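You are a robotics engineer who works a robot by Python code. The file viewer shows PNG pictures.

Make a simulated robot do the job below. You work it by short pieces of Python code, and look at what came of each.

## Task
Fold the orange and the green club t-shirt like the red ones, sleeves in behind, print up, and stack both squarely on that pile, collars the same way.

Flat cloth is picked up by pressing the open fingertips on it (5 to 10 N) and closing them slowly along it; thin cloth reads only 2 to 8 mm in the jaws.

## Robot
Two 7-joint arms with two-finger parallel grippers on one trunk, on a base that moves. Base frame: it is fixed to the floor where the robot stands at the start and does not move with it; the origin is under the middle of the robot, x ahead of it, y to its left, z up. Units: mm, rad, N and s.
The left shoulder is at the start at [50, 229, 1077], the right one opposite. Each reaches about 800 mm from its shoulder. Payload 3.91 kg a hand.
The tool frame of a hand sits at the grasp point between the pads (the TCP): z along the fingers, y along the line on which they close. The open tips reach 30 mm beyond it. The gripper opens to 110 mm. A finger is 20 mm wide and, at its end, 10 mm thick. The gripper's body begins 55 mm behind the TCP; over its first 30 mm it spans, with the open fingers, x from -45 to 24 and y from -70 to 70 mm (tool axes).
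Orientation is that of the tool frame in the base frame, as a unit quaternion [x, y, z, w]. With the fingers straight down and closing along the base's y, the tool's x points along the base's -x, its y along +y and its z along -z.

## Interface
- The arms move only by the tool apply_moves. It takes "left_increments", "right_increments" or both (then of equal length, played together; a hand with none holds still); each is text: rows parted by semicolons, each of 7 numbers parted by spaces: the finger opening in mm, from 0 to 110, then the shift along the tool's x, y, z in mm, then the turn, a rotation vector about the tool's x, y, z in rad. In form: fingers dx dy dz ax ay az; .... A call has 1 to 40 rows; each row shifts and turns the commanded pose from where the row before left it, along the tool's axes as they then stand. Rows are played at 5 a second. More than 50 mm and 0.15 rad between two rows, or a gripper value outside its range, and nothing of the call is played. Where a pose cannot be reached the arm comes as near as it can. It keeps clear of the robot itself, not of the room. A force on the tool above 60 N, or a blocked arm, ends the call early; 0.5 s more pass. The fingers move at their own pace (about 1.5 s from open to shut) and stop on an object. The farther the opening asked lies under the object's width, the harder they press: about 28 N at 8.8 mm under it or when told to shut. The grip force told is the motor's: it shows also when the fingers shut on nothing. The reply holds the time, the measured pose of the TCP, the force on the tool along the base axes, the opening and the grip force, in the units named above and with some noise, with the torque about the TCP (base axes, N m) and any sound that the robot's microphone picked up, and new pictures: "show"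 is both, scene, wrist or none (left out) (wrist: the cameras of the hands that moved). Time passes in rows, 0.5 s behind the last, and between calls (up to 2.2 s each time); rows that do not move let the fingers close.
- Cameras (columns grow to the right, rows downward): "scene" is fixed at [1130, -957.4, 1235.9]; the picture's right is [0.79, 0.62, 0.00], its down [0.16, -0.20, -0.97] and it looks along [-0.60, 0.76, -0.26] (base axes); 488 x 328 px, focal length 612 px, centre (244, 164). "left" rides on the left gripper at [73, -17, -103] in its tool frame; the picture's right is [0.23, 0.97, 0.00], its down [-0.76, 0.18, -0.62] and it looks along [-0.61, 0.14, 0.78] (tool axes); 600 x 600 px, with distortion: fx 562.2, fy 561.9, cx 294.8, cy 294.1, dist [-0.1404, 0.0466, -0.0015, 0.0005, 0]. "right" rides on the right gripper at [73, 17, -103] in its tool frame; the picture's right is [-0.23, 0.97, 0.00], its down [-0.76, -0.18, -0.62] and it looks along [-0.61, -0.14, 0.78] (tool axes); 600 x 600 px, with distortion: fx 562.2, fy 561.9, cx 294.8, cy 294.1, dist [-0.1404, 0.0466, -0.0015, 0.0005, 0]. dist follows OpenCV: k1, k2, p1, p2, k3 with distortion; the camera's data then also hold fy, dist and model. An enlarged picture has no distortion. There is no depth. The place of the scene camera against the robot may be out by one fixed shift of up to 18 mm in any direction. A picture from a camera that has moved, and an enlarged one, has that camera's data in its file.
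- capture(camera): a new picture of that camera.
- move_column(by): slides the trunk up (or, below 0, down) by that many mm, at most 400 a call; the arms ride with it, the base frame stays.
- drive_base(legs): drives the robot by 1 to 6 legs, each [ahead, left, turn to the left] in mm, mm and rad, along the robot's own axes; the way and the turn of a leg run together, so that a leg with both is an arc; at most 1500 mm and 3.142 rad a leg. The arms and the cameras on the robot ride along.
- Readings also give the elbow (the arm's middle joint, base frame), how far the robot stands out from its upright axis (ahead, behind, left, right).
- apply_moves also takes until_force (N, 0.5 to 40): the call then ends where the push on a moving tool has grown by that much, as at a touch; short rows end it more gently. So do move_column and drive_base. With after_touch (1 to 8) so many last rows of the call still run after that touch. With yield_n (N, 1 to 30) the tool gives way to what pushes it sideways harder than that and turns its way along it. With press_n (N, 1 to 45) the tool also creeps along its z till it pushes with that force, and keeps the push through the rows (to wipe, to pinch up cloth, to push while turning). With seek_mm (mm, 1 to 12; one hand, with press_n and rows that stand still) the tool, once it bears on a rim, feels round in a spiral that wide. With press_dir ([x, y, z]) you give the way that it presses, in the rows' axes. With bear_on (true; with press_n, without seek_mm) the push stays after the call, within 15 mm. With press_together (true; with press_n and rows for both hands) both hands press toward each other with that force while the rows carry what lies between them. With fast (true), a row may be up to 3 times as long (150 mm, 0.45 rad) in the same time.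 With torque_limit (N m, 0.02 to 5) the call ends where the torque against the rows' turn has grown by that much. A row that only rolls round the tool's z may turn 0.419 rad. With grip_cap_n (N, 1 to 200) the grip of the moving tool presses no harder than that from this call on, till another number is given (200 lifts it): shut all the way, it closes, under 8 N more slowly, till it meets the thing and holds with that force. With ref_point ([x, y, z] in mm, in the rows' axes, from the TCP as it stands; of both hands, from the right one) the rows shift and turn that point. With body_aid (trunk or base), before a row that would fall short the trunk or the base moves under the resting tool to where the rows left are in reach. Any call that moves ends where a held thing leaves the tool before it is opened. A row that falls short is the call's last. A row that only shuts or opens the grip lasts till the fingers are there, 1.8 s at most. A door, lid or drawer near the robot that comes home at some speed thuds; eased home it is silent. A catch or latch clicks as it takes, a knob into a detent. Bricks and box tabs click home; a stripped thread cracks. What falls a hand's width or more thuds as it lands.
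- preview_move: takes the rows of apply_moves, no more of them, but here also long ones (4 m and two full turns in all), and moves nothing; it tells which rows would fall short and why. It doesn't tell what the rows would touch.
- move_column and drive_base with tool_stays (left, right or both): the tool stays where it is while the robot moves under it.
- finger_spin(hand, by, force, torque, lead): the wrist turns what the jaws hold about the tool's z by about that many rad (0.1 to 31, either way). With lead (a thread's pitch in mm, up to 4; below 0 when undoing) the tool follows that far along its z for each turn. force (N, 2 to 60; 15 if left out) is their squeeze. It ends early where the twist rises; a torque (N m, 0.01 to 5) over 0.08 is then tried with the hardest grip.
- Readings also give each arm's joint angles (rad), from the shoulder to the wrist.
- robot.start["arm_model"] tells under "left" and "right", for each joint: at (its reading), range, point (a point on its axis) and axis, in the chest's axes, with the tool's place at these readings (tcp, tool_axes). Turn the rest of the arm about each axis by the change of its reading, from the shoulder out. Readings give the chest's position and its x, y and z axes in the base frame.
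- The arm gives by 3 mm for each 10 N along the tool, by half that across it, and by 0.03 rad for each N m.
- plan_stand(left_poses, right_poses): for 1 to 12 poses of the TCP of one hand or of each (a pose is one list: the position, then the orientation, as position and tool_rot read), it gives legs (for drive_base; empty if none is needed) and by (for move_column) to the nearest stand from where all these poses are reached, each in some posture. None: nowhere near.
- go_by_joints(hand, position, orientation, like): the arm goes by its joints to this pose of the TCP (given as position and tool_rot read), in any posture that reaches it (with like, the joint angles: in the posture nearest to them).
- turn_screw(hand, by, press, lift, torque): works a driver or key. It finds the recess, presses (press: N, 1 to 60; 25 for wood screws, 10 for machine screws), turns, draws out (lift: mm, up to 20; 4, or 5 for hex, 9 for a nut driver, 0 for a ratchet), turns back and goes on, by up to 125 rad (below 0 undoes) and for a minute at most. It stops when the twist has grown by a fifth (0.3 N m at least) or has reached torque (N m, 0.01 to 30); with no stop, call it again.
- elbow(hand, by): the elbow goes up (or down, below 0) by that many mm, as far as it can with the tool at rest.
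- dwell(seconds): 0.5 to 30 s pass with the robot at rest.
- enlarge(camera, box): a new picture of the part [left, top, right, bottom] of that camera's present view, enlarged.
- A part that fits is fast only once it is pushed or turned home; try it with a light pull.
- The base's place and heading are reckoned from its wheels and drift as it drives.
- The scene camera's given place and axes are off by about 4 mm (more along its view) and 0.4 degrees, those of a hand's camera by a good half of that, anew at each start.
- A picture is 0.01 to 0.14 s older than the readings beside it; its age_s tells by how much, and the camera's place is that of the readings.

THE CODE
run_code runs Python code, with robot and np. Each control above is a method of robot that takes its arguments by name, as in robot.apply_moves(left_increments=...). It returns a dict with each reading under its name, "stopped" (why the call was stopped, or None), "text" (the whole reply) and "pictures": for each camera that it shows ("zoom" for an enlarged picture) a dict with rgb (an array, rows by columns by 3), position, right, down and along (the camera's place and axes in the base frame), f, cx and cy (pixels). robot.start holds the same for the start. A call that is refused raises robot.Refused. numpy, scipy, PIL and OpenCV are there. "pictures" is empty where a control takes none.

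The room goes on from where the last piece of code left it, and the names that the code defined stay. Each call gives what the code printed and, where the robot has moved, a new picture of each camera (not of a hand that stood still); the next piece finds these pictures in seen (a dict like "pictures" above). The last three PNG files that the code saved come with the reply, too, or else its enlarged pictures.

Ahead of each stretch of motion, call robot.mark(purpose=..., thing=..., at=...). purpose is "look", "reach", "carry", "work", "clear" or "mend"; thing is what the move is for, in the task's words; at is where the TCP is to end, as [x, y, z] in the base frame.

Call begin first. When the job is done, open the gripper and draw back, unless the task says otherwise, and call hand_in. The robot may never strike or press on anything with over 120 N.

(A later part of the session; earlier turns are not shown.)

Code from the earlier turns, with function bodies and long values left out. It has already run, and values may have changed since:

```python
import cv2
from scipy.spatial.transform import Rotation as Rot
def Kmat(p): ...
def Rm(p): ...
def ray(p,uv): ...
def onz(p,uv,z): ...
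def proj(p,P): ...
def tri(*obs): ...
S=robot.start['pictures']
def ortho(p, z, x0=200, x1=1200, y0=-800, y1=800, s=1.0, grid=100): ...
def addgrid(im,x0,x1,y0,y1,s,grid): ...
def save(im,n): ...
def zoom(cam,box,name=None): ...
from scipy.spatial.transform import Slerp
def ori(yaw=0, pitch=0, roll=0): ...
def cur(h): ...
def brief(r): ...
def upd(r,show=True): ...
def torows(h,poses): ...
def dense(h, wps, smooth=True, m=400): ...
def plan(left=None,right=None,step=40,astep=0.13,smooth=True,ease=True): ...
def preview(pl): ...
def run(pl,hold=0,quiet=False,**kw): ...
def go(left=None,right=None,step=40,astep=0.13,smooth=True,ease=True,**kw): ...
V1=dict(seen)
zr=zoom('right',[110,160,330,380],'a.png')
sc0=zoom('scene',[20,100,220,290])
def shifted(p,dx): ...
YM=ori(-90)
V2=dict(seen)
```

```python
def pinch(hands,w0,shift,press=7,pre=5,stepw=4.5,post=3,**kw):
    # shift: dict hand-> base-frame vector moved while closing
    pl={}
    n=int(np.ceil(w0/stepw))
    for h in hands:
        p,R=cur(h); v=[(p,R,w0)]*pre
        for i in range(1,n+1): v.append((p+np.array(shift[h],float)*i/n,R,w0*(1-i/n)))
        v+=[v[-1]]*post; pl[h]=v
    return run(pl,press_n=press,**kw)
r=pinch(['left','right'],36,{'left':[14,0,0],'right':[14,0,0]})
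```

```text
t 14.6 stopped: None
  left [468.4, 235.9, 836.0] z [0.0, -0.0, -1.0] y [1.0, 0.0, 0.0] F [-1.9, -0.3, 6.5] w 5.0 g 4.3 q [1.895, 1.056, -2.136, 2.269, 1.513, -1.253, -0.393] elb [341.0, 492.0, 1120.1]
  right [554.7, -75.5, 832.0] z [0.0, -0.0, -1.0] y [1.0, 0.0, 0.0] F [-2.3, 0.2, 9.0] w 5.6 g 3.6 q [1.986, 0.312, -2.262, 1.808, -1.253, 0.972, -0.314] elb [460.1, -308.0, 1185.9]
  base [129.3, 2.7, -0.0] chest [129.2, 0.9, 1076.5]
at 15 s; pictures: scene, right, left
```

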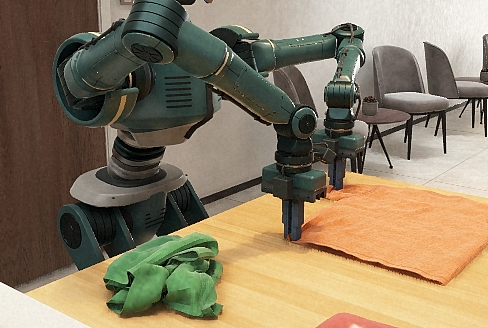

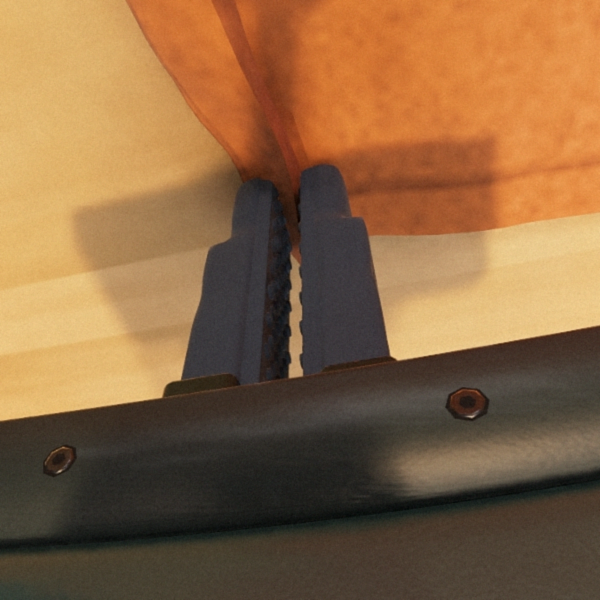

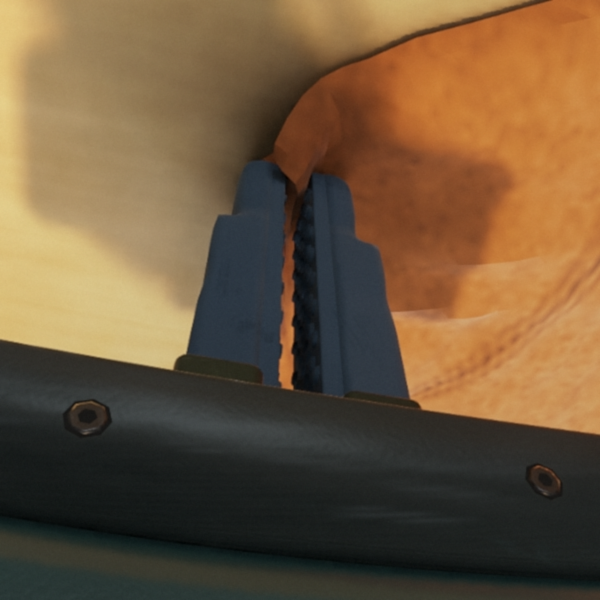

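```python
ZT=801
for nm,p,uv in [('collar near',V1['left'],(472,117)),('collar far',V1['left'],(428,210)),('collar near S',S['left'],(387,283)),('collar far S',S['left'],(354,361)),('far armpit',V1['left'],(227,258)),('far side',V1['left'],(60,227)),('far cuff low',V1['left'],(211,282)),('far cuff top',V1['left'],(283,326)),('near armpit',S['left'],(203,123)),('near side',S['left'],(2,87)),('far sh',V1['left'],(366,266)),('near sh',S['left'],(376,194)),('hem near',S['right'],(419,217)),('far side R',V1['right'],(585,168))]:
    print(nm,onz(p,uv,805))
print('scene far hem',onz(S['scene'],(448,286),803),onz(S['scene'],(273,237),803))
save(np.hstack([ortho(zr,802,750,1100,-600,-250,1.9,50),ortho(zr,850,750,1100,-600,-250,1.9,50)]),'b.png')
```

```text
collar near [634.  353.7 805. ]
collar far [743.6 353.7 805. ]
collar near S [637.8 354.2 805. ]
collar far S [747.5 354.2 805. ]
far armpit [861.7 159.2 805. ]
far side [861.9 -30.2 805. ]
far cuff low [903.7 146.1 805. ]
far cuff top [957.6 244.8 805. ]
near armpit [518.1 161.2 805. ]
near side [520.4   0.8 805. ]
far sh [834.5 315.  805. ]
near sh [548.2 313.9 805. ]
hem near [509.6 -89.9 805. ]
far side R [862.9   3.3 805. ]
scene far hem [837.6 -65.9 803. ] [500.5 -67.2 803. ]
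at 15 s; pictures: b.png
```

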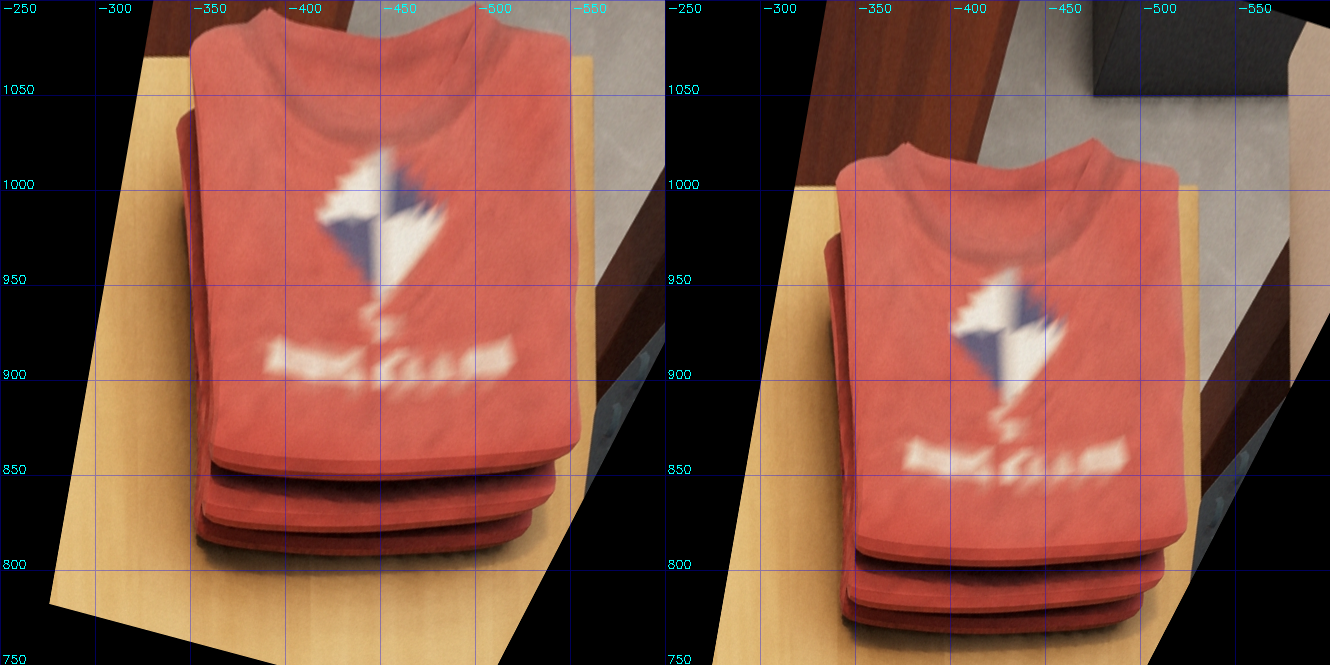

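```python
def arc(p0,p1,h,R0,R1,phis,g=0):
    p0=np.array(p0,float);p1=np.array(p1,float); sl=Slerp([0,1],Rot.concatenate([R0,R1])); out=[]
    for f in np.radians(phis):
        u=(1-np.cos(f))/2
        out.append((p0+(p1-p0)*u+np.array([0,0,h*np.sin(f)]),sl(float(np.clip(f/np.pi,0,1))),g))
    return out
A={'left':([468,236,836],[724,236,850],118),'right':([555,-76,832],[640,-76,846],40)}
ph=np.r_[4,10:81:10]
robot.mark(purpose='work',thing='fold the near side of the orange t-shirt in',at=[724,236,850])
r=run({h:arc(*A[h],YM,YM,ph) for h in A})
```

```text
t 17.0 stopped: None
  left [575.8, 235.7, 954.7] z [-0.0, -0.0, -1.0] y [1.0, -0.0, -0.0] F [0.0, -0.1, -0.2] w 5.0 g 4.4 q [2.039, 0.874, -1.953, 1.834, 1.855, -1.485, -0.682] elb [372.9, 456.0, 1165.0]
  right [590.9, -76.6, 873.8] z [-0.0, 0.01, -1.0] y [1.0, -0.01, -0.0] F [-0.1, 0.3, -0.1] w 5.5 g 3.3 q [2.011, 0.332, -2.19, 1.676, -1.152, 1.098, -0.456] elb [455.8, -312.9, 1192.0]
  base [129.3, 2.8, -0.0] chest [130.0, 0.8, 1076.2]
at 17 s; pictures: scene, right, left
```

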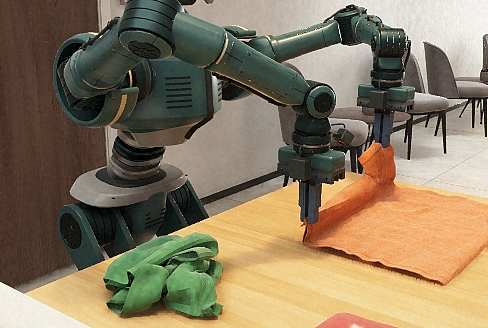

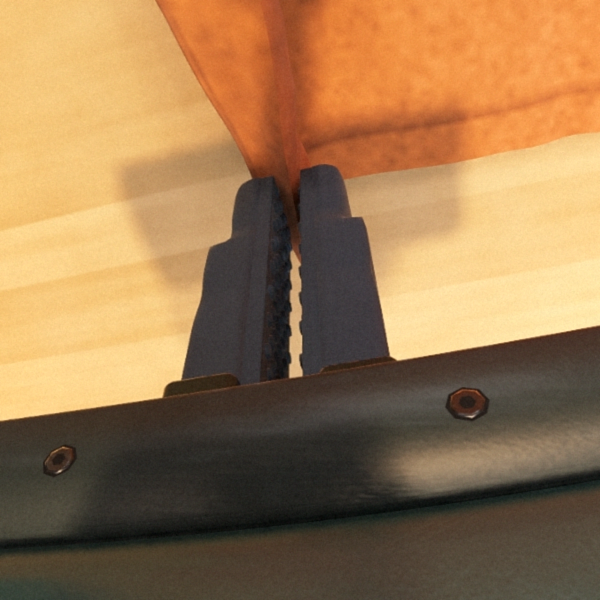

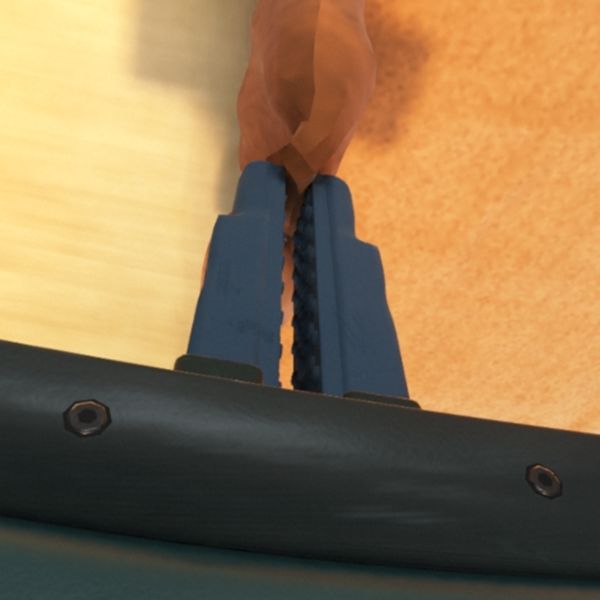

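```python
z=zoom('scene',[280,120,488,300],'a.png')
z=zoom('scene',[285,195,365,260],'b.png')
z=zoom('scene',[340,130,420,200],'c.png')
```

```text
at 17 s; pictures: a.png, b.png, c.png
```

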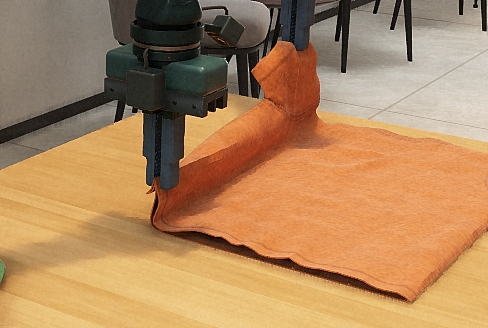

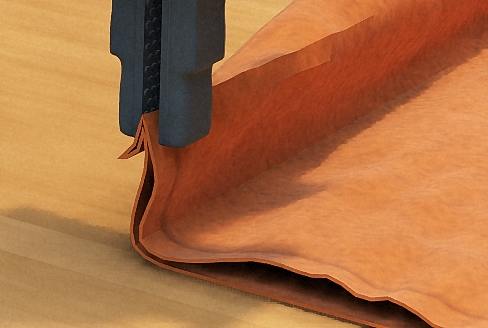

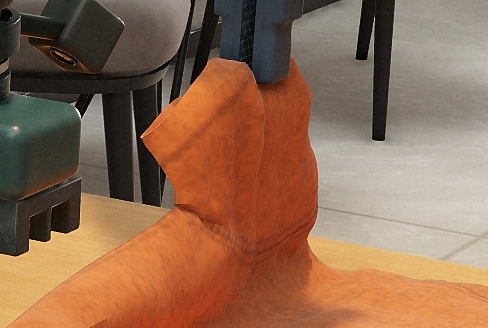

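```python
def tcp(tip,R): return np.array(tip,float)-30*R.as_matrix()[:,2]
def tipof(h):
    p,R=cur(h); return p+30*R.as_matrix()[:,2]
def ry(a): return Rot.from_euler('y',a,degrees=True)
def rx(a): return Rot.from_euler('x',a,degrees=True)
def rz(a): return Rot.from_euler('z',a,degrees=True)
B={'left':([468,236,806],[724,236,822],118,18),'right':([555,-76,802],[640,-76,817],40,35)}
ph=np.r_[86,95,105,115,125,135,145,155,164,172,177,180]
pl={}
for h,(a,b,hh,lean) in B.items():
    v=[]
    for (q,_,g),f in zip(arc(a,b,hh,YM,YM,ph),ph):
        R=ry(lean*(f-80)/100)*YM; v.append((tcp(q,R),R,0))
    pl[h]=v
pv=preview(pl)
if 'every row' in pv['text']: r=run(pl)
z=zoom('scene',[280,130,488,300],'a.png')
```

```text
12 rows; every row is in reach
t 20.9 stopped: None
  left [730.8, 236.3, 851.3] z [-0.31, 0.0, -0.95] y [0.95, -0.0, -0.31] F [0.0, -0.1, 0.2] w 5.0 g 4.3 q [1.503, 0.058, -1.646, 0.103, 1.653, -1.808, -1.527] elb [489.0, 228.9, 1052.9]
  right [657.0, -75.7, 841.3] z [-0.57, -0.01, -0.82] y [0.82, -0.0, -0.57] F [0.2, 0.4, 0.2] w 5.4 g 3.1 q [1.499, -0.155, -2.122, 0.234, -0.846, 1.955, -1.189] elb [482.1, -163.0, 1044.0]
  base [129.3, 2.8, -0.0] chest [130.0, 0.8, 1076.1]
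at 21 s; pictures: scene, right, left, a.png
```

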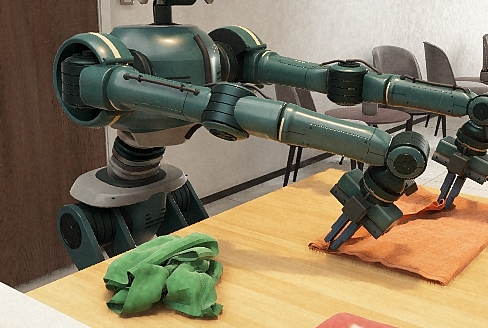

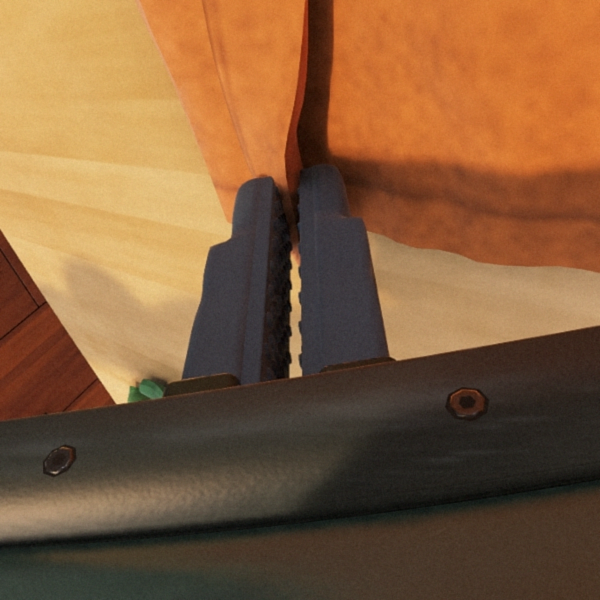

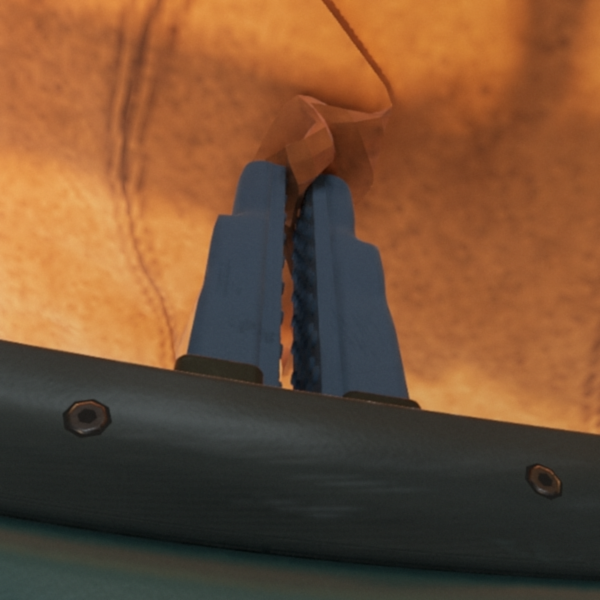

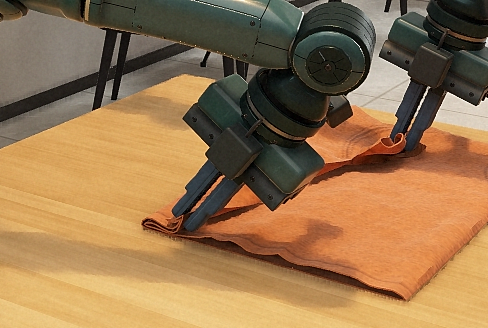

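```python
robot.mark(purpose='clear',thing='the orange t-shirt',at=[760,236,930])
def TP(tip,R,g): return (tcp(tip,R),R,g)
pl={'left':[TP([725,236,824],ry(17)*YM,14),TP([727,236,825],ry(16)*YM,28),TP([730,236,825],ry(15)*YM,28),TP([742,236,824],ry(11)*YM,28),TP([756,236,824],ry(6)*YM,28),TP([770,236,826],ry(1)*YM,28),TP([778,236,840],ry(-3)*YM,28),TP([778,236,870],ry(-6)*YM,32),TP([770,236,905],ry(-8)*YM,36),TP([765,236,925],ry(-8)*YM,36)],
    'right':[TP([641,-76,820],ry(33)*YM,14),TP([643,-76,822],ry(30)*YM,28),TP([646,-76,821],ry(26)*YM,28),TP([658,-76,820],ry(21)*YM,28),TP([672,-76,819],ry(16)*YM,28),TP([686,-76,820],ry(11)*YM,28),TP([698,-76,835],ry(6)*YM,28),TP([706,-76,865],ry(2)*YM,32),TP([712,-76,900],ry(0)*YM,36),TP([714,-76,920],ry(0)*YM,36)]}
pv=preview(pl)
if 'every row' in pv['text']: r=run(pl)
z=zoom('scene',[280,130,488,300],'a.png')
```

```text
10 rows; every row is in reach
t 23.4 stopped: None
  left [762.4, 236.9, 954.0] z [0.14, 0.0, -0.99] y [0.99, 0.0, 0.14] F [-0.1, 0.3, -0.2] w 36.2 g 0.1 q [1.71, 0.478, -1.62, 0.955, 1.599, -1.531, -1.093] elb [461.0, 356.1, 1115.2]
  right [713.7, -77.0, 950.6] z [0.0, 0.0, -1.0] y [1.0, -0.0, -0.0] F [-0.1, 0.0, -0.1] w 35.9 g 0.0 q [1.934, 0.141, -2.1, 0.974, -1.002, 1.412, -0.878] elb [472.9, -254.0, 1177.0]
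  base [129.3, 2.7, -0.0] chest [130.1, 0.7, 1076.5]
at 23 s; pictures: scene, right, left, a.png
```

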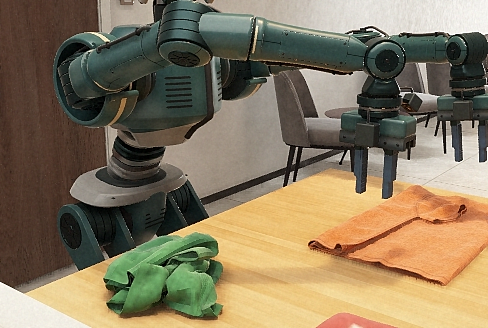

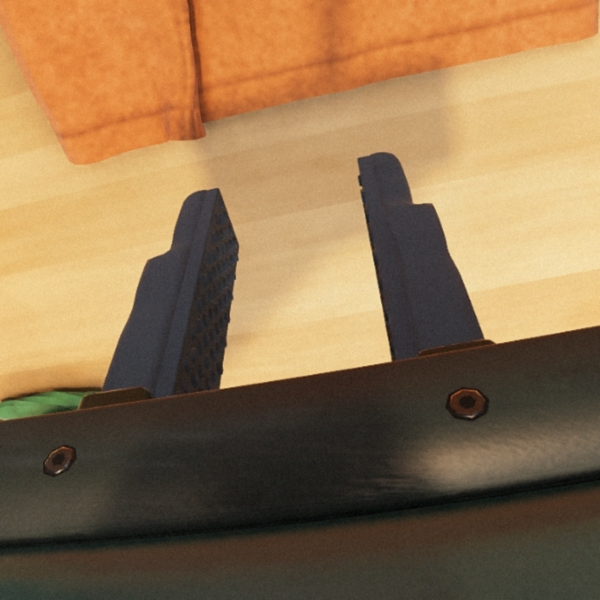

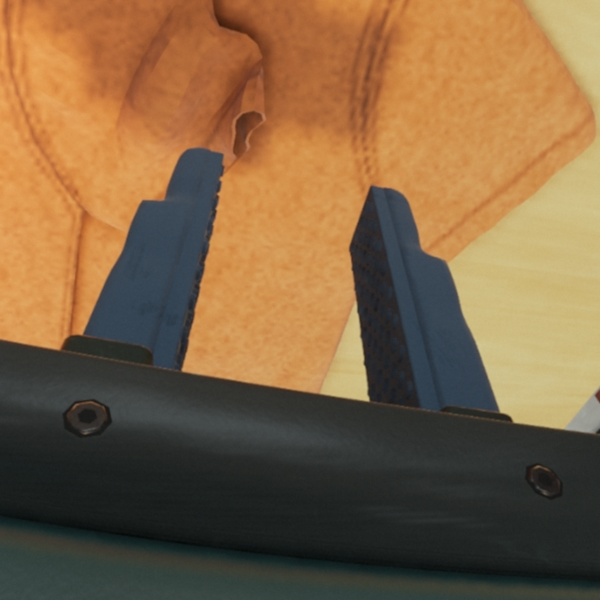

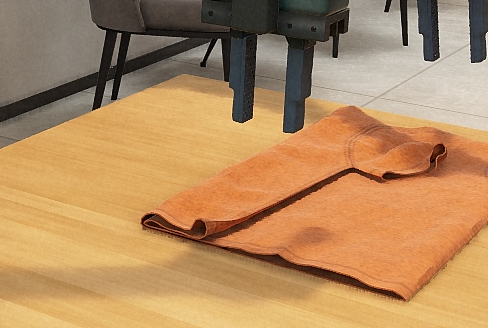

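```python
V3=dict(seen)
save(np.hstack([ortho(V3['left'],806,560,1000,50,380,2,50),ortho(V3['right'],806,560,1000,-150,50,2,50)]),'a.png')
z=zoom('scene',[300,170,488,295]); 
save(ortho(z,808,500,1000,-150,420,2,50),'b.png')
print(onz(V3['right'],(598,37),805),onz(V3['right'],(72,163),810),onz(V3['right'],(205,135),812),onz(V3['left'],(596,125),805))
for poses in [([[*tcp([925,236,804],ry(-25)*ori(0)),*(ry(-25)*ori(0)).as_quat()]],[[*tcp([839,-76,802],YM),*YM.as_quat()]]),([[*tcp([925,236,804],YM),*YM.as_quat()]],[[*tcp([839,-76,802],YM),*YM.as_quat()]])]:
    print(robot.plan_stand(left_poses=[[float(x) for x in p] for p in poses[0]],right_poses=[[float(x) for x in p] for p in poses[1]])['text'])
```

```text
[846.4 -88.1 805. ] [601.5 -90.2 810. ] [668.5 -92.1 812. ] [947.5 243.4 805. ]
legs: [[1125.0, 75.0, 0.0]]
by: 0.0
legs: [[1125.0, 75.0, 0.0]]
by: 0.0
at 23 s; pictures: scene, a.png, b.png
```

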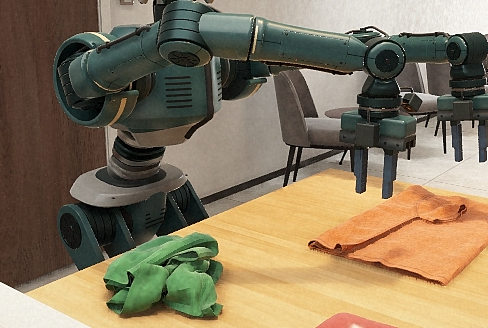

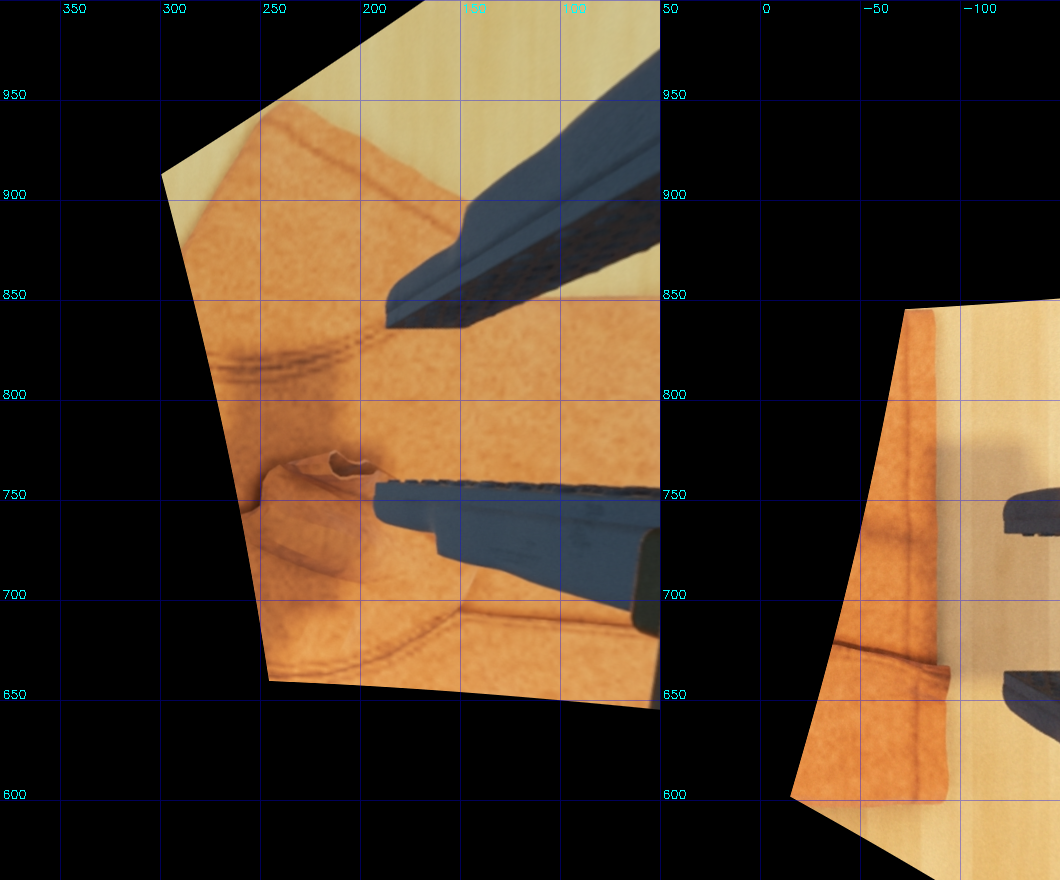

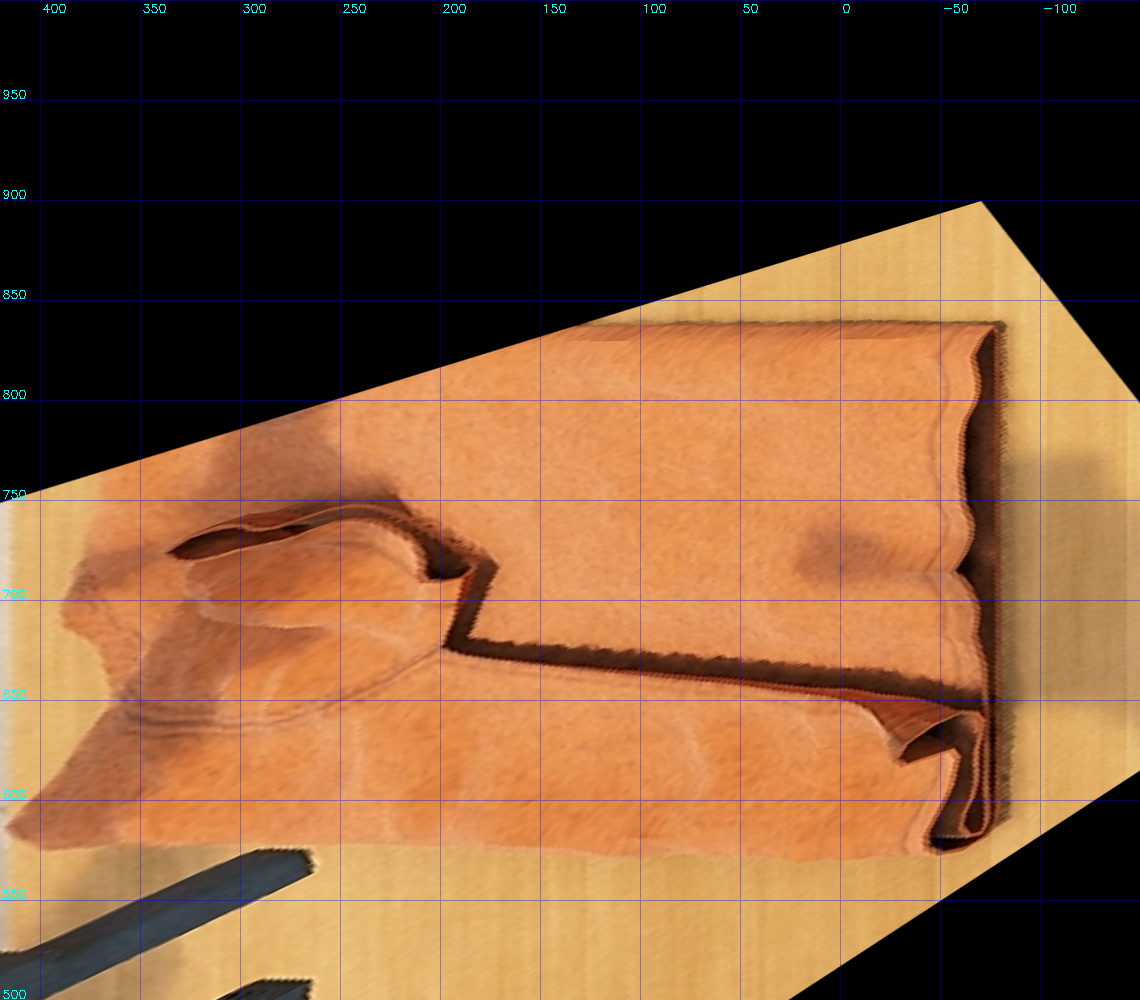

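```python
def PS(left=None,right=None):
    kw={}
    if left: kw['left_poses']=[[float(x) for x in (*p,*R.as_quat())] for p,R in left]
    if right: kw['right_poses']=[[float(x) for x in (*p,*R.as_quat())] for p,R in right]
    try: return robot.plan_stand(**kw)['text'].replace('\n',' ')
    except robot.Refused as e: return 'refused '+str(e)
for x in (760,780,800,820,840,860,880,900,920):
    print(x,PS(right=[([x,-229,835],YM)]),'|',PS(left=[([x,229,835],YM)],right=[([x,-229,835],YM)]))
```

```text
760 legs: [[0.0, 0.0, 0.524]] by: 0.0 | legs: [[75.0, 0.0, 0.0]] by: 0.0
780 legs: [[0.0, 0.0, 0.524]] by: 0.0 | legs: [[75.0, 0.0, 0.0]] by: 0.0
800 legs: [[0.0, 0.0, 1.047]] by: 0.0 | legs: [[1050.0, 0.0, 0.0]] by: -200.0
820 legs: [[0.0, 0.0, 1.047]] by: 0.0 | legs: [[1125.0, 0.0, 0.0]] by: 0.0
840 legs: [[0.0, -75.0, 0.0], [0.0, 0.0, 1.047]] by: 0.0 | legs: [[1125.0, 0.0, 0.0]] by: 0.0
860 legs: [[0.0, -75.0, 0.0], [0.0, 0.0, 1.047]] by: 0.0 | legs: [[1125.0, 0.0, 0.0]] by: 0.0
880 legs: [[75.0, -150.0, 0.0], [0.0, 0.0, 1.571]] by: -200.0 | legs: [[1125.0, 0.0, 0.0]] by: 0.0
900 legs: [[75.0, -225.0, 0.0], [0.0, 0.0, 1.571]] by: -200.0 | legs: [[1125.0, 0.0, 0.0]] by: 0.0
920 legs: [[1125.0, 0.0, 0.0]] by: 0.0 | legs: [[1125.0, 0.0, 0.0]] by: 0.0
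at 23 s; pictures: scene
```

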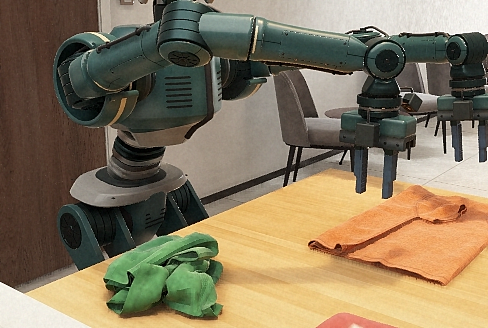

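```python
im=V2['left']['rgb'][0:360,0:120]
save(cv2.resize(im,None,fx=3,fy=3,interpolation=cv2.INTER_CUBIC),'a.png')
for uv in [(50,20),(50,60),(50,250),(50,290),(0,20),(0,90),(0,240),(0,335),(30,280),(40,205),(25,130)]:
    print(uv,[onz(V2['left'],uv,z) for z in(650,550,450,200)])
save(cv2.resize(sc0['rgb'],None,fx=2,fy=2,interpolation=cv2.INTER_CUBIC),'b.png')
for uv in [(108,290),(150,262),(185,268),(255,238),(290,208),(315,215)]:
    o,v=ray(sc0,uv); print(uv,[o+v*(y-o[1])/v[1] for y in(-170,-110,110,170)])
```

```text
(50, 20) [array([300.4, 195. , 650. ]), array([264.4, 166.2, 550. ]), array([228.5, 137.4, 450. ]), array([138.6,  65.4, 200. ])]
(50, 60) [array([300.2, 169.4, 650. ]), array([264.2, 133.7, 550. ]), array([228.2,  97.9, 450. ]), array([138.3,   8.5, 200. ])]
(50, 250) [array([296.4,  15.3, 650. ]), array([259.4, -62.4, 550. ]), array([ 222.4, -140. ,  450. ]), array([ 129.8, -334.2,  200. ])]
(50, 290) [array([294.6, -27.3, 650. ]), array([ 257.1, -116.5,  550. ]), array([ 219.5, -205.8,  450. ]), array([ 125.7, -428.9,  200. ])]
(0, 20) [array([268.1, 189.2, 650. ]), array([223.4, 158.8, 550. ]), array([178.7, 128.4, 450. ]), array([ 66.9,  52.5, 200. ])]
(0, 90) [array([265.3, 142.5, 650. ]), array([219.9,  99.5, 550. ]), array([174.4,  56.4, 450. ]), array([ 60.7, -51.2, 200. ])]
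(0, 240) [array([255.3,  16.3, 650. ]), array([207.1, -61.1, 550. ]), array([ 159. , -138.5,  450. ]), array([  38.5, -331.9,  200. ])]
(0, 335) [array([244.1, -93.2, 650. ]), array([ 192.9, -200.4,  550. ]), array([ 141.7, -307.5,  450. ]), array([  13.6, -575.4,  200. ])]
(30, 280) [array([277.7, -20.1, 650. ]), array([ 235.6, -107.4,  550. ]), array([ 193.5, -194.7,  450. ]), array([  88.2, -412.9,  200. ])]
(40, 205) [array([290.1,  56.4, 650. ]), array([251.4, -10.1, 550. ]), array([212.7, -76.5, 450. ]), array([ 115.8, -242.7,  200. ])]
(25, 130) [array([281.6, 116.4, 650. ]), array([240.5,  66.2, 550. ]), array([199.4,  16. , 450. ]), array([  96.8, -109.4,  200. ])]
(108, 290) [array([ -36.1, -170. ,  624.8]), array([-125. , -110. ,  578.2]), array([-450.8,  110. ,  407.5]), array([-539.6,  170. ,  360.9])]
(150, 262) [array([  62.1, -170. ,  692. ]), array([ -19.3, -110. ,  650.5]), array([-317.7,  110. ,  498.5]), array([-399.1,  170. ,  457.1])]
(185, 268) [array([ 132.8, -170. ,  702.4]), array([  56.8, -110. ,  661.8]), array([-221.8,  110. ,  512.7]), array([-297.8,  170. ,  472.1])]
(255, 238) [array([ 264.4, -170. ,  775.3]), array([ 198.4, -110. ,  740.2]), array([-43.4, 110. , 611.5]), array([-109.4,  170. ,  576.4])]
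(290, 208) [array([ 324., -170.,  826.]), array([ 262.6, -110. ,  794.7]), array([ 37.5, 110. , 680.2]), array([-24. , 170. , 648.9])]
(315, 215) [array([ 362.7, -170. ,  826.5]), array([ 304.2, -110. ,  795.4]), array([ 89.8, 110. , 681. ]), array([ 31.3, 170. , 649.8])]
at 23 s; pictures: a.png, b.png
```

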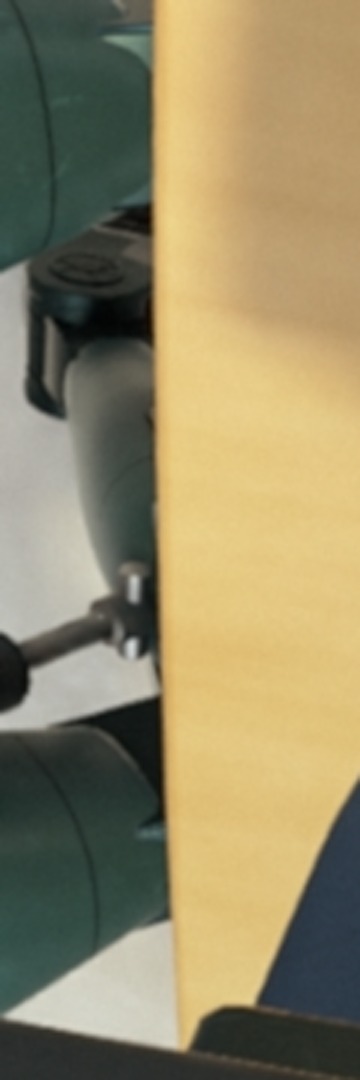

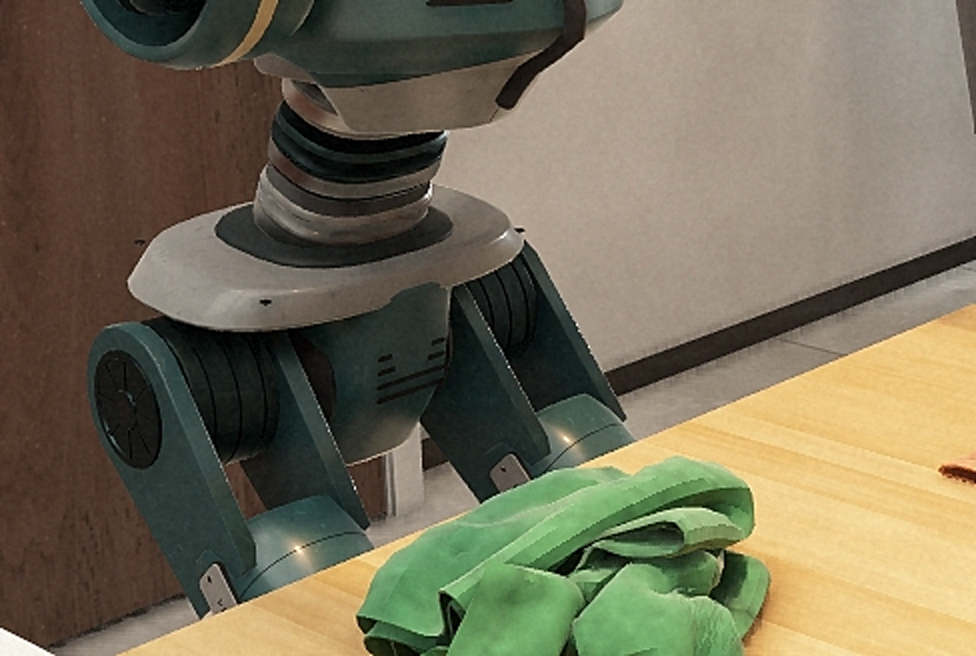

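```python
robot.mark(purpose='reach',thing='the orange t-shirt, far sleeve and hem corner',at=[902,236,954])
r=upd(robot.drive_base(legs=[[140,0,0]]))
print(r['stands out'])
```

```text
t 29.1 stopped: stopped in leg 1: the robot was blocked (the scanner: something stands in the base's way); the commanded pose is now the measured one
  left [878.2, 238.8, 953.5] z [0.14, 0.0, -0.99] y [0.99, 0.0, 0.14] F [0.0, -0.1, -0.1] w 36.2 g 0.1 q [1.709, 0.478, -1.618, 0.951, 1.599, -1.531, -1.096] elb [576.8, 356.9, 1115.0]
  right [830.1, -75.0, 950.2] z [0.0, 0.0, -1.0] y [1.0, 0.0, 0.0] F [0.2, -0.2, -0.1] w 35.9 g 0.0 q [1.934, 0.141, -2.1, 0.974, -1.002, 1.412, -0.878] elb [590.1, -253.1, 1177.2]
  base [246.4, -2.3, 0.004] chest [246.1, 1.7, 1076.5]
[680.0, 300.0, 420.0, 330.0]
at 29 s; pictures: scene, right, left
```

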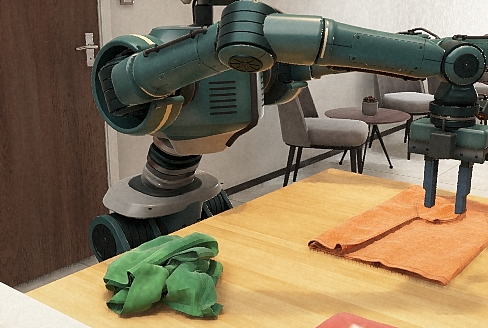

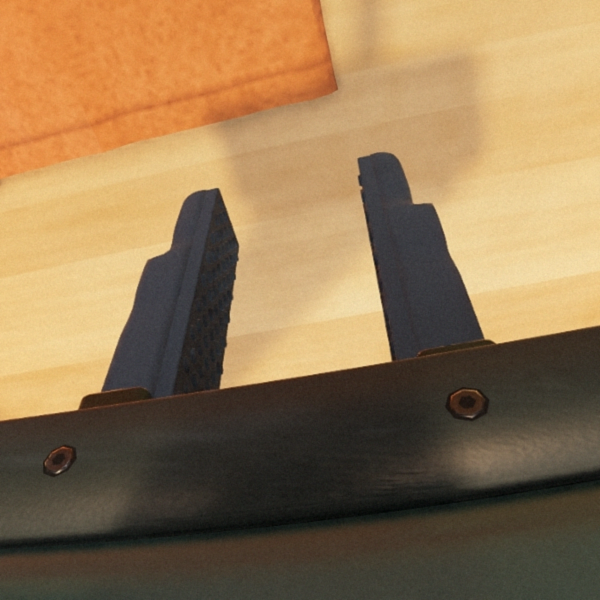

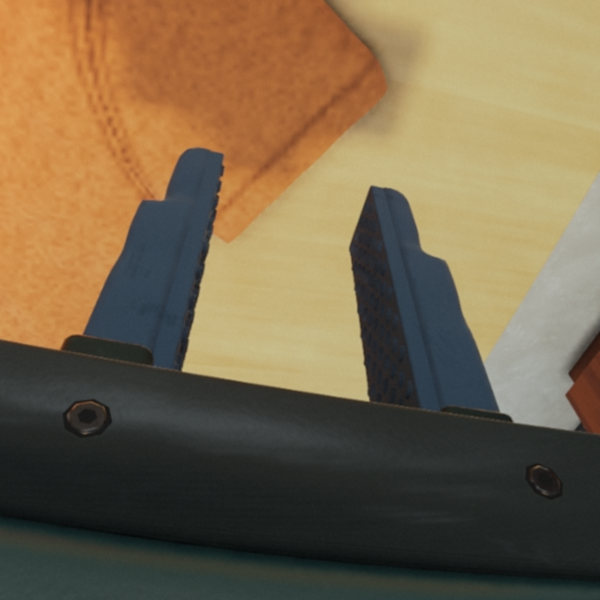

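```python
V4=dict(seen)
c_h=onz(V4['right'],(337,91),804); c_s=onz(V4['left'],(389,88),805); c_l=onz(V4['left'],(229,243),805)
print(c_h,c_s,c_l)
u=(c_l-c_s);u/=np.linalg.norm(u); n=np.array([-u[1],u[0],0]); print(u,n)
gs=c_s+30*u-21*n; print(gs)
yawS=np.degrees(np.arctan2(-n[0],n[1])); print(yawS)
RS=ori(yawS,-14); print(RS.as_matrix())
pl=plan(left=[TP([gs[0]-5,gs[1],860],RS,30),TP([gs[0],gs[1],803],RS,30)],right=[TP([c_h[0]-20,-74,860],YM,30),TP([c_h[0]-20,-74,800],YM,30)],step=30)
pv=preview(pl)
```

```text
[846.6 -86.9 804. ] [944.  239.9 805. ] [885.6 143.  805. ]
[-0.5 -0.9  0. ] [ 0.9 -0.5  0. ]
[910.6 225.1 805. ]
-121.07120211214239
[[ 0.5  0.9  0.1]
 [ 0.8 -0.5  0.2]
 [ 0.2 -0.  -1. ]]
8 rows; every row is in reach
at 29 s; pictures: scene
```

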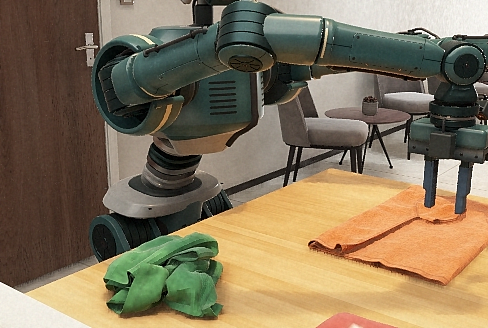

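```python
robot.mark(purpose='reach',thing='the orange t-shirt, far sleeve and hem corner',at=[907,219,835])
r=go(left=[TP([gs[0]-5,gs[1],865],RS,30),TP([gs[0],gs[1],814],RS,30)],right=[TP([826,-73,862],YM,30),TP([826,-73,810],YM,30)],step=25)
print(tipof('left'),tipof('right'))
```

```text
t 31.2 stopped: None
  left [907.2, 218.8, 843.2] z [0.13, 0.21, -0.97] y [0.86, -0.51, -0.0] F [-0.2, 0.2, 0.1] w 30.2 g 0.0 q [1.529, 0.215, -1.707, 0.63, 1.417, -1.424, -1.669] elb [602.0, 279.0, 1061.0]
  right [826.3, -73.3, 839.5] z [0.0, 0.01, -1.0] y [1.0, -0.0, -0.0] F [-0.1, -0.3, 0.1] w 29.9 g 0.1 q [1.756, 0.141, -2.147, 1.012, -1.096, 1.222, -0.833] elb [603.2, -253.2, 1123.1]
  base [246.4, -2.3, 0.004] chest [246.0, 1.7, 1076.5]
[911.  225.1 814.1] [826.3 -73.1 809.5]
at 31 s; pictures: scene, right, left
```

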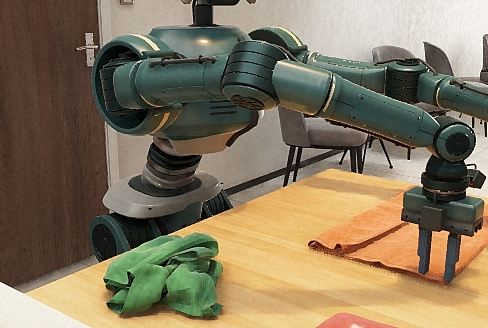

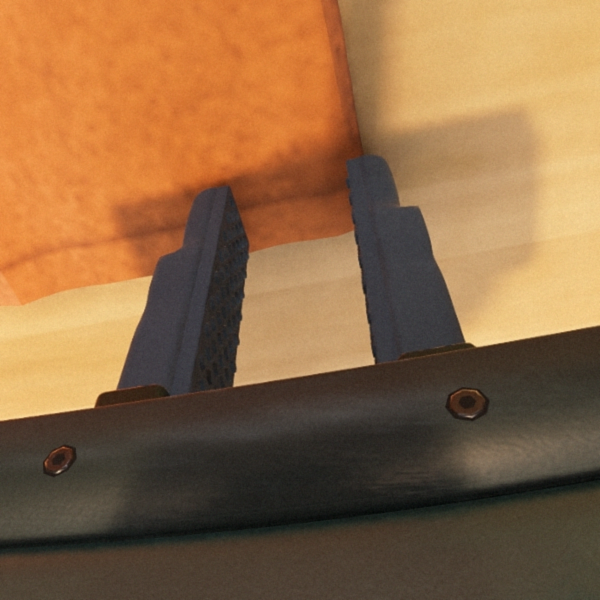

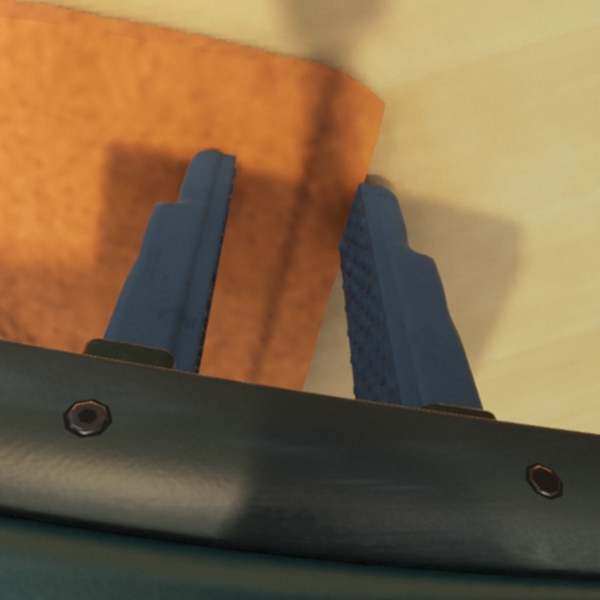

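```python
def pinch(hands,w0,shift,adj=None,press=7,pre=5,stepw=4.5,post=3,**kw):
    pl={}
    n=int(np.ceil(w0/stepw))
    for h in hands:
        p,R=cur(h)
        if adj: p=p+np.array(adj.get(h,[0,0,0]),float)
        v=[(p,R,w0)]*pre
        for i in range(1,n+1): v.append((p+np.array(shift[h],float)*i/n,R,w0*(1-i/n)))
        v+=[v[-1]]*post; pl[h]=v
    return run(pl,press_n=press,**kw)
nS=n.copy(); uS=u.copy()
r=pinch(['left','right'],30,{'left':-11*nS,'right':[-11,0,0]},adj={'left':-4*nS+[0,0,-2],'right':[-2,0,-2]},pre=6,post=2)
print(tipof('left'),tipof('right'))
```

```text
t 34.3 stopped: None
  left [895.4, 226.8, 840.2] z [0.13, 0.21, -0.97] y [0.86, -0.51, 0.0] F [1.7, -1.2, 7.3] w 4.8 g 6.6 q [1.529, 0.297, -1.703, 0.764, 1.405, -1.422, -1.613] elb [597.0, 303.0, 1061.0]
  right [813.6, -72.7, 833.4] z [0.01, -0.0, -1.0] y [1.0, -0.01, 0.01] F [1.7, -0.3, 6.3] w 2.3 g 27.6 q [1.77, 0.162, -2.161, 1.101, -1.124, 1.183, -0.77] elb [602.0, -260.1, 1126.9]
  base [246.4, -2.3, 0.004] chest [245.2, 1.5, 1076.6]
[899.2 233.  811.1] [813.9 -72.7 803.4]
at 34 s; pictures: scene, right, left
```

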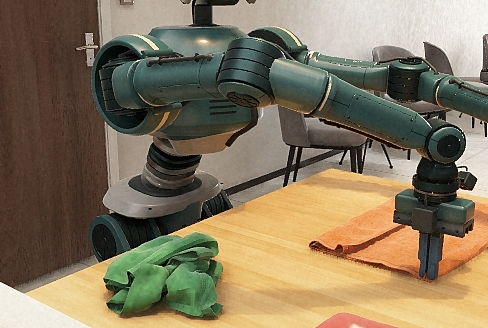

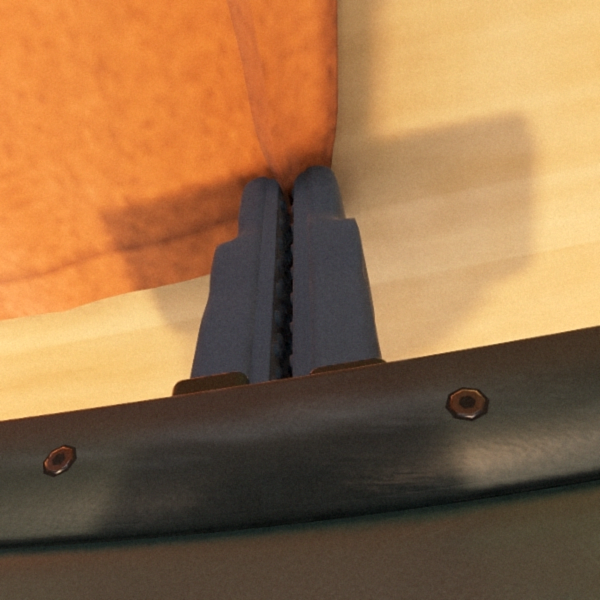

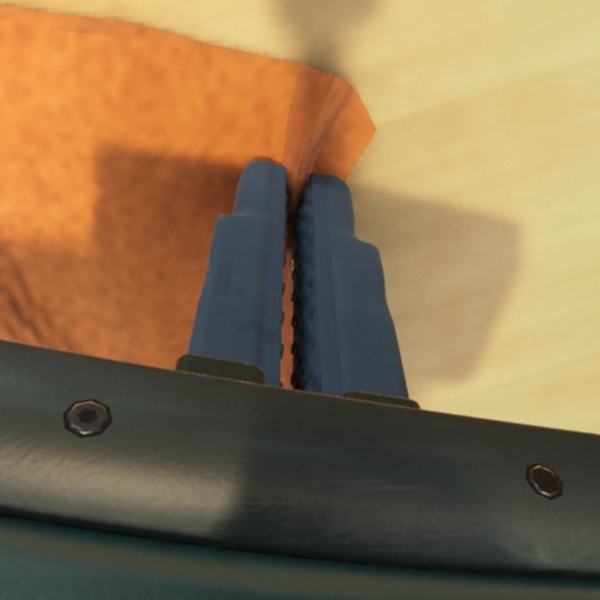

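```python
def flip_path(tip0,tip1,h,Rv,axis,ridge,lean,phis,pitch0=0,g=0,lead=1.0):
    # axis: flip axis (unit), ridge: pleat ridge (unit, along axis mostly); Rv: upright hand at start
    tip0=np.array(tip0,float);tip1=np.array(tip1,float);axis=np.array(axis,float);ridge=np.array(ridge,float)
    out=[]
    for f in phis:
        fr=np.radians(f);uu=(1-np.cos(fr))/2
        q=tip0+(tip1-tip0)*uu+np.array([0,0,h*np.sin(fr)])
        ln=lean*(f/180)**lead
        R=Rot.from_rotvec(axis*fr)*Rot.from_rotvec(-ridge*np.radians(f-ln))*Rv*Rot.from_euler('y',-pitch0*max(0,1-f/90),degrees=True)
        out.append(TP(q,R,g))
    return out
tL,tR=tipof('left'),tipof('right')
ph=np.r_[0,4,10:171:10,176,180]
FL=flip_path(tL,[655,233,830],115,ori(yawS),[0,-1,0],uS,40,ph,pitch0=-14)
FR=flip_path(tR,[742,-73,819],32,YM,[0,-1,0],[0,-1,0],38,ph)
print((FL[0][1].inv()*cur('left')[1]).magnitude(), FL[-1][1].as_matrix())
print(max((a[1].inv()*b[1]).magnitude() for a,b in zip(FL,FL[1:])))
pv=preview({'left':FL[1:],'right':FR[1:]})
if 'every row' in pv['text']:
    robot.mark(purpose='work',thing='fold the far side of the orange t-shirt in',at=[float(x) for x in FL[-1][0]])
    r=run({'left':FL[1:10],'right':FR[1:10]})
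    z=zoom('scene',[380,200,488,295],'a.png')
```

```text
0.006037572929805144 [[-0.5  0.7  0.6]
 [ 0.9  0.4  0.3]
 [ 0.   0.6 -0.8]]
0.0910511282467017
20 rows; every row is in reach
t 36.6 stopped: None
  left [787.9, 219.6, 952.5] z [0.33, 0.48, -0.81] y [0.94, -0.24, 0.24] F [0.3, 0.0, 0.1] w 4.6 g 6.6 q [1.792, 0.56, -1.777, 1.655, 1.192, -1.747, -0.71] elb [562.0, 380.1, 1133.9]
  right [775.7, -73.0, 866.4] z [0.28, 0.0, -0.96] y [0.96, 0.0, 0.28] F [0.2, -0.3, 0.0] w 2.3 g 28.3 q [1.965, 0.298, -2.208, 1.602, -1.459, 0.965, -0.339] elb [579.8, -302.1, 1181.8]
  base [246.3, -2.3, 0.004] chest [246.3, 1.6, 1077.5]
at 37 s; pictures: scene, right, left, a.png
```

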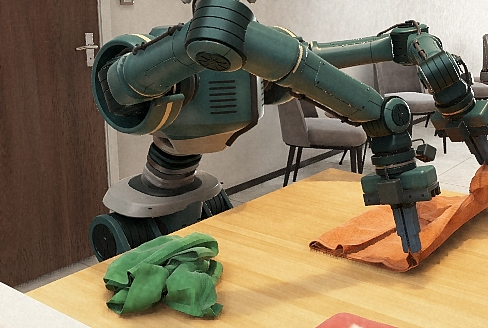

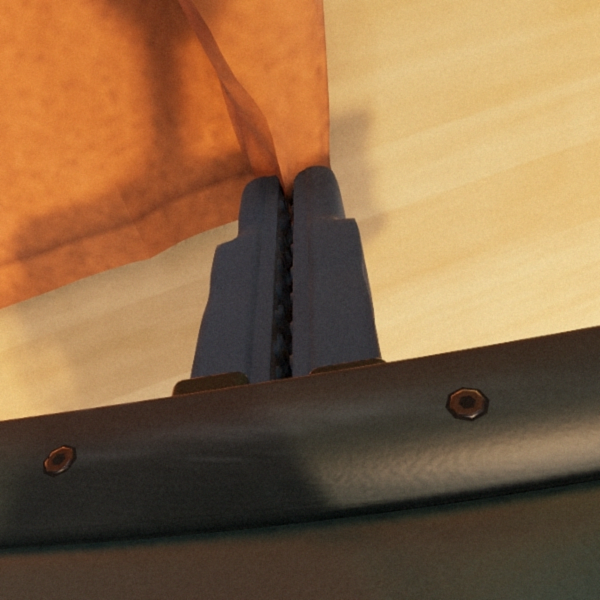

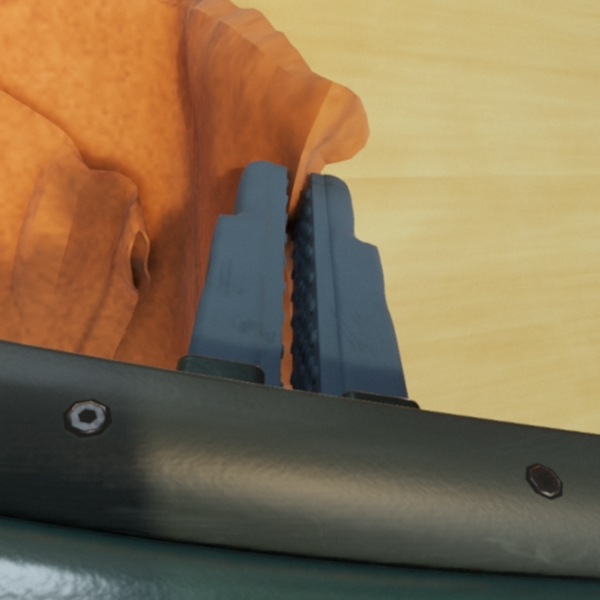

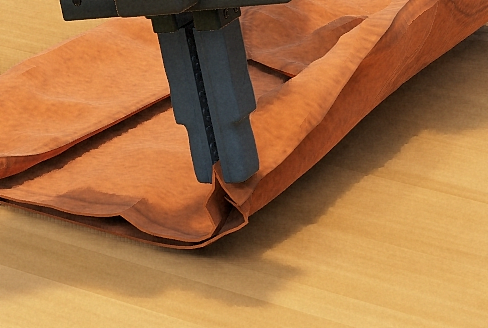

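```python
tR=tipof('right'); print(tR)
rest=ph[10:]
FR2=[]
for k,f in enumerate(rest):
    s=(f-80)/100
    uu=np.sin(s*np.pi/2)
    x=tR[0]+(697-tR[0])*uu; zz=tR[2]+(822-tR[2])*s**1.5+20*np.sin(np.pi*s)
    FR2.append(TP([x,-73,zz],FR[10+k][1],0))
pv=preview({'left':FL[10:],'right':FR2})
if 'every row' in pv['text']:
    r=run({'left':FL[10:],'right':FR2})
    z=zoom('scene',[300,160,488,295],'a.png')
```

```text
[784.1 -72.9 837.6]
11 rows; every row is in reach
t 39.5 stopped: None
  left [637.5, 223.6, 853.9] z [0.55, 0.33, -0.77] y [0.66, 0.39, 0.64] F [-0.2, 0.4, 0.3] w 4.4 g 5.6 q [1.717, 0.81, -2.051, 2.395, 0.791, -1.648, 0.632] elb [520.0, 444.0, 1100.0]
  right [677.2, -73.4, 845.0] z [0.62, 0.0, -0.78] y [0.78, 0.0, 0.62] F [0.2, -0.2, 0.2] w 2.3 g 27.3 q [1.995, 0.3, -2.295, 2.192, -2.29, 1.126, 0.583] elb [577.2, -303.0, 1188.0]
  base [246.4, -2.3, 0.004] chest [246.1, 1.7, 1076.0]
at 40 s; pictures: scene, right, left, a.png
```

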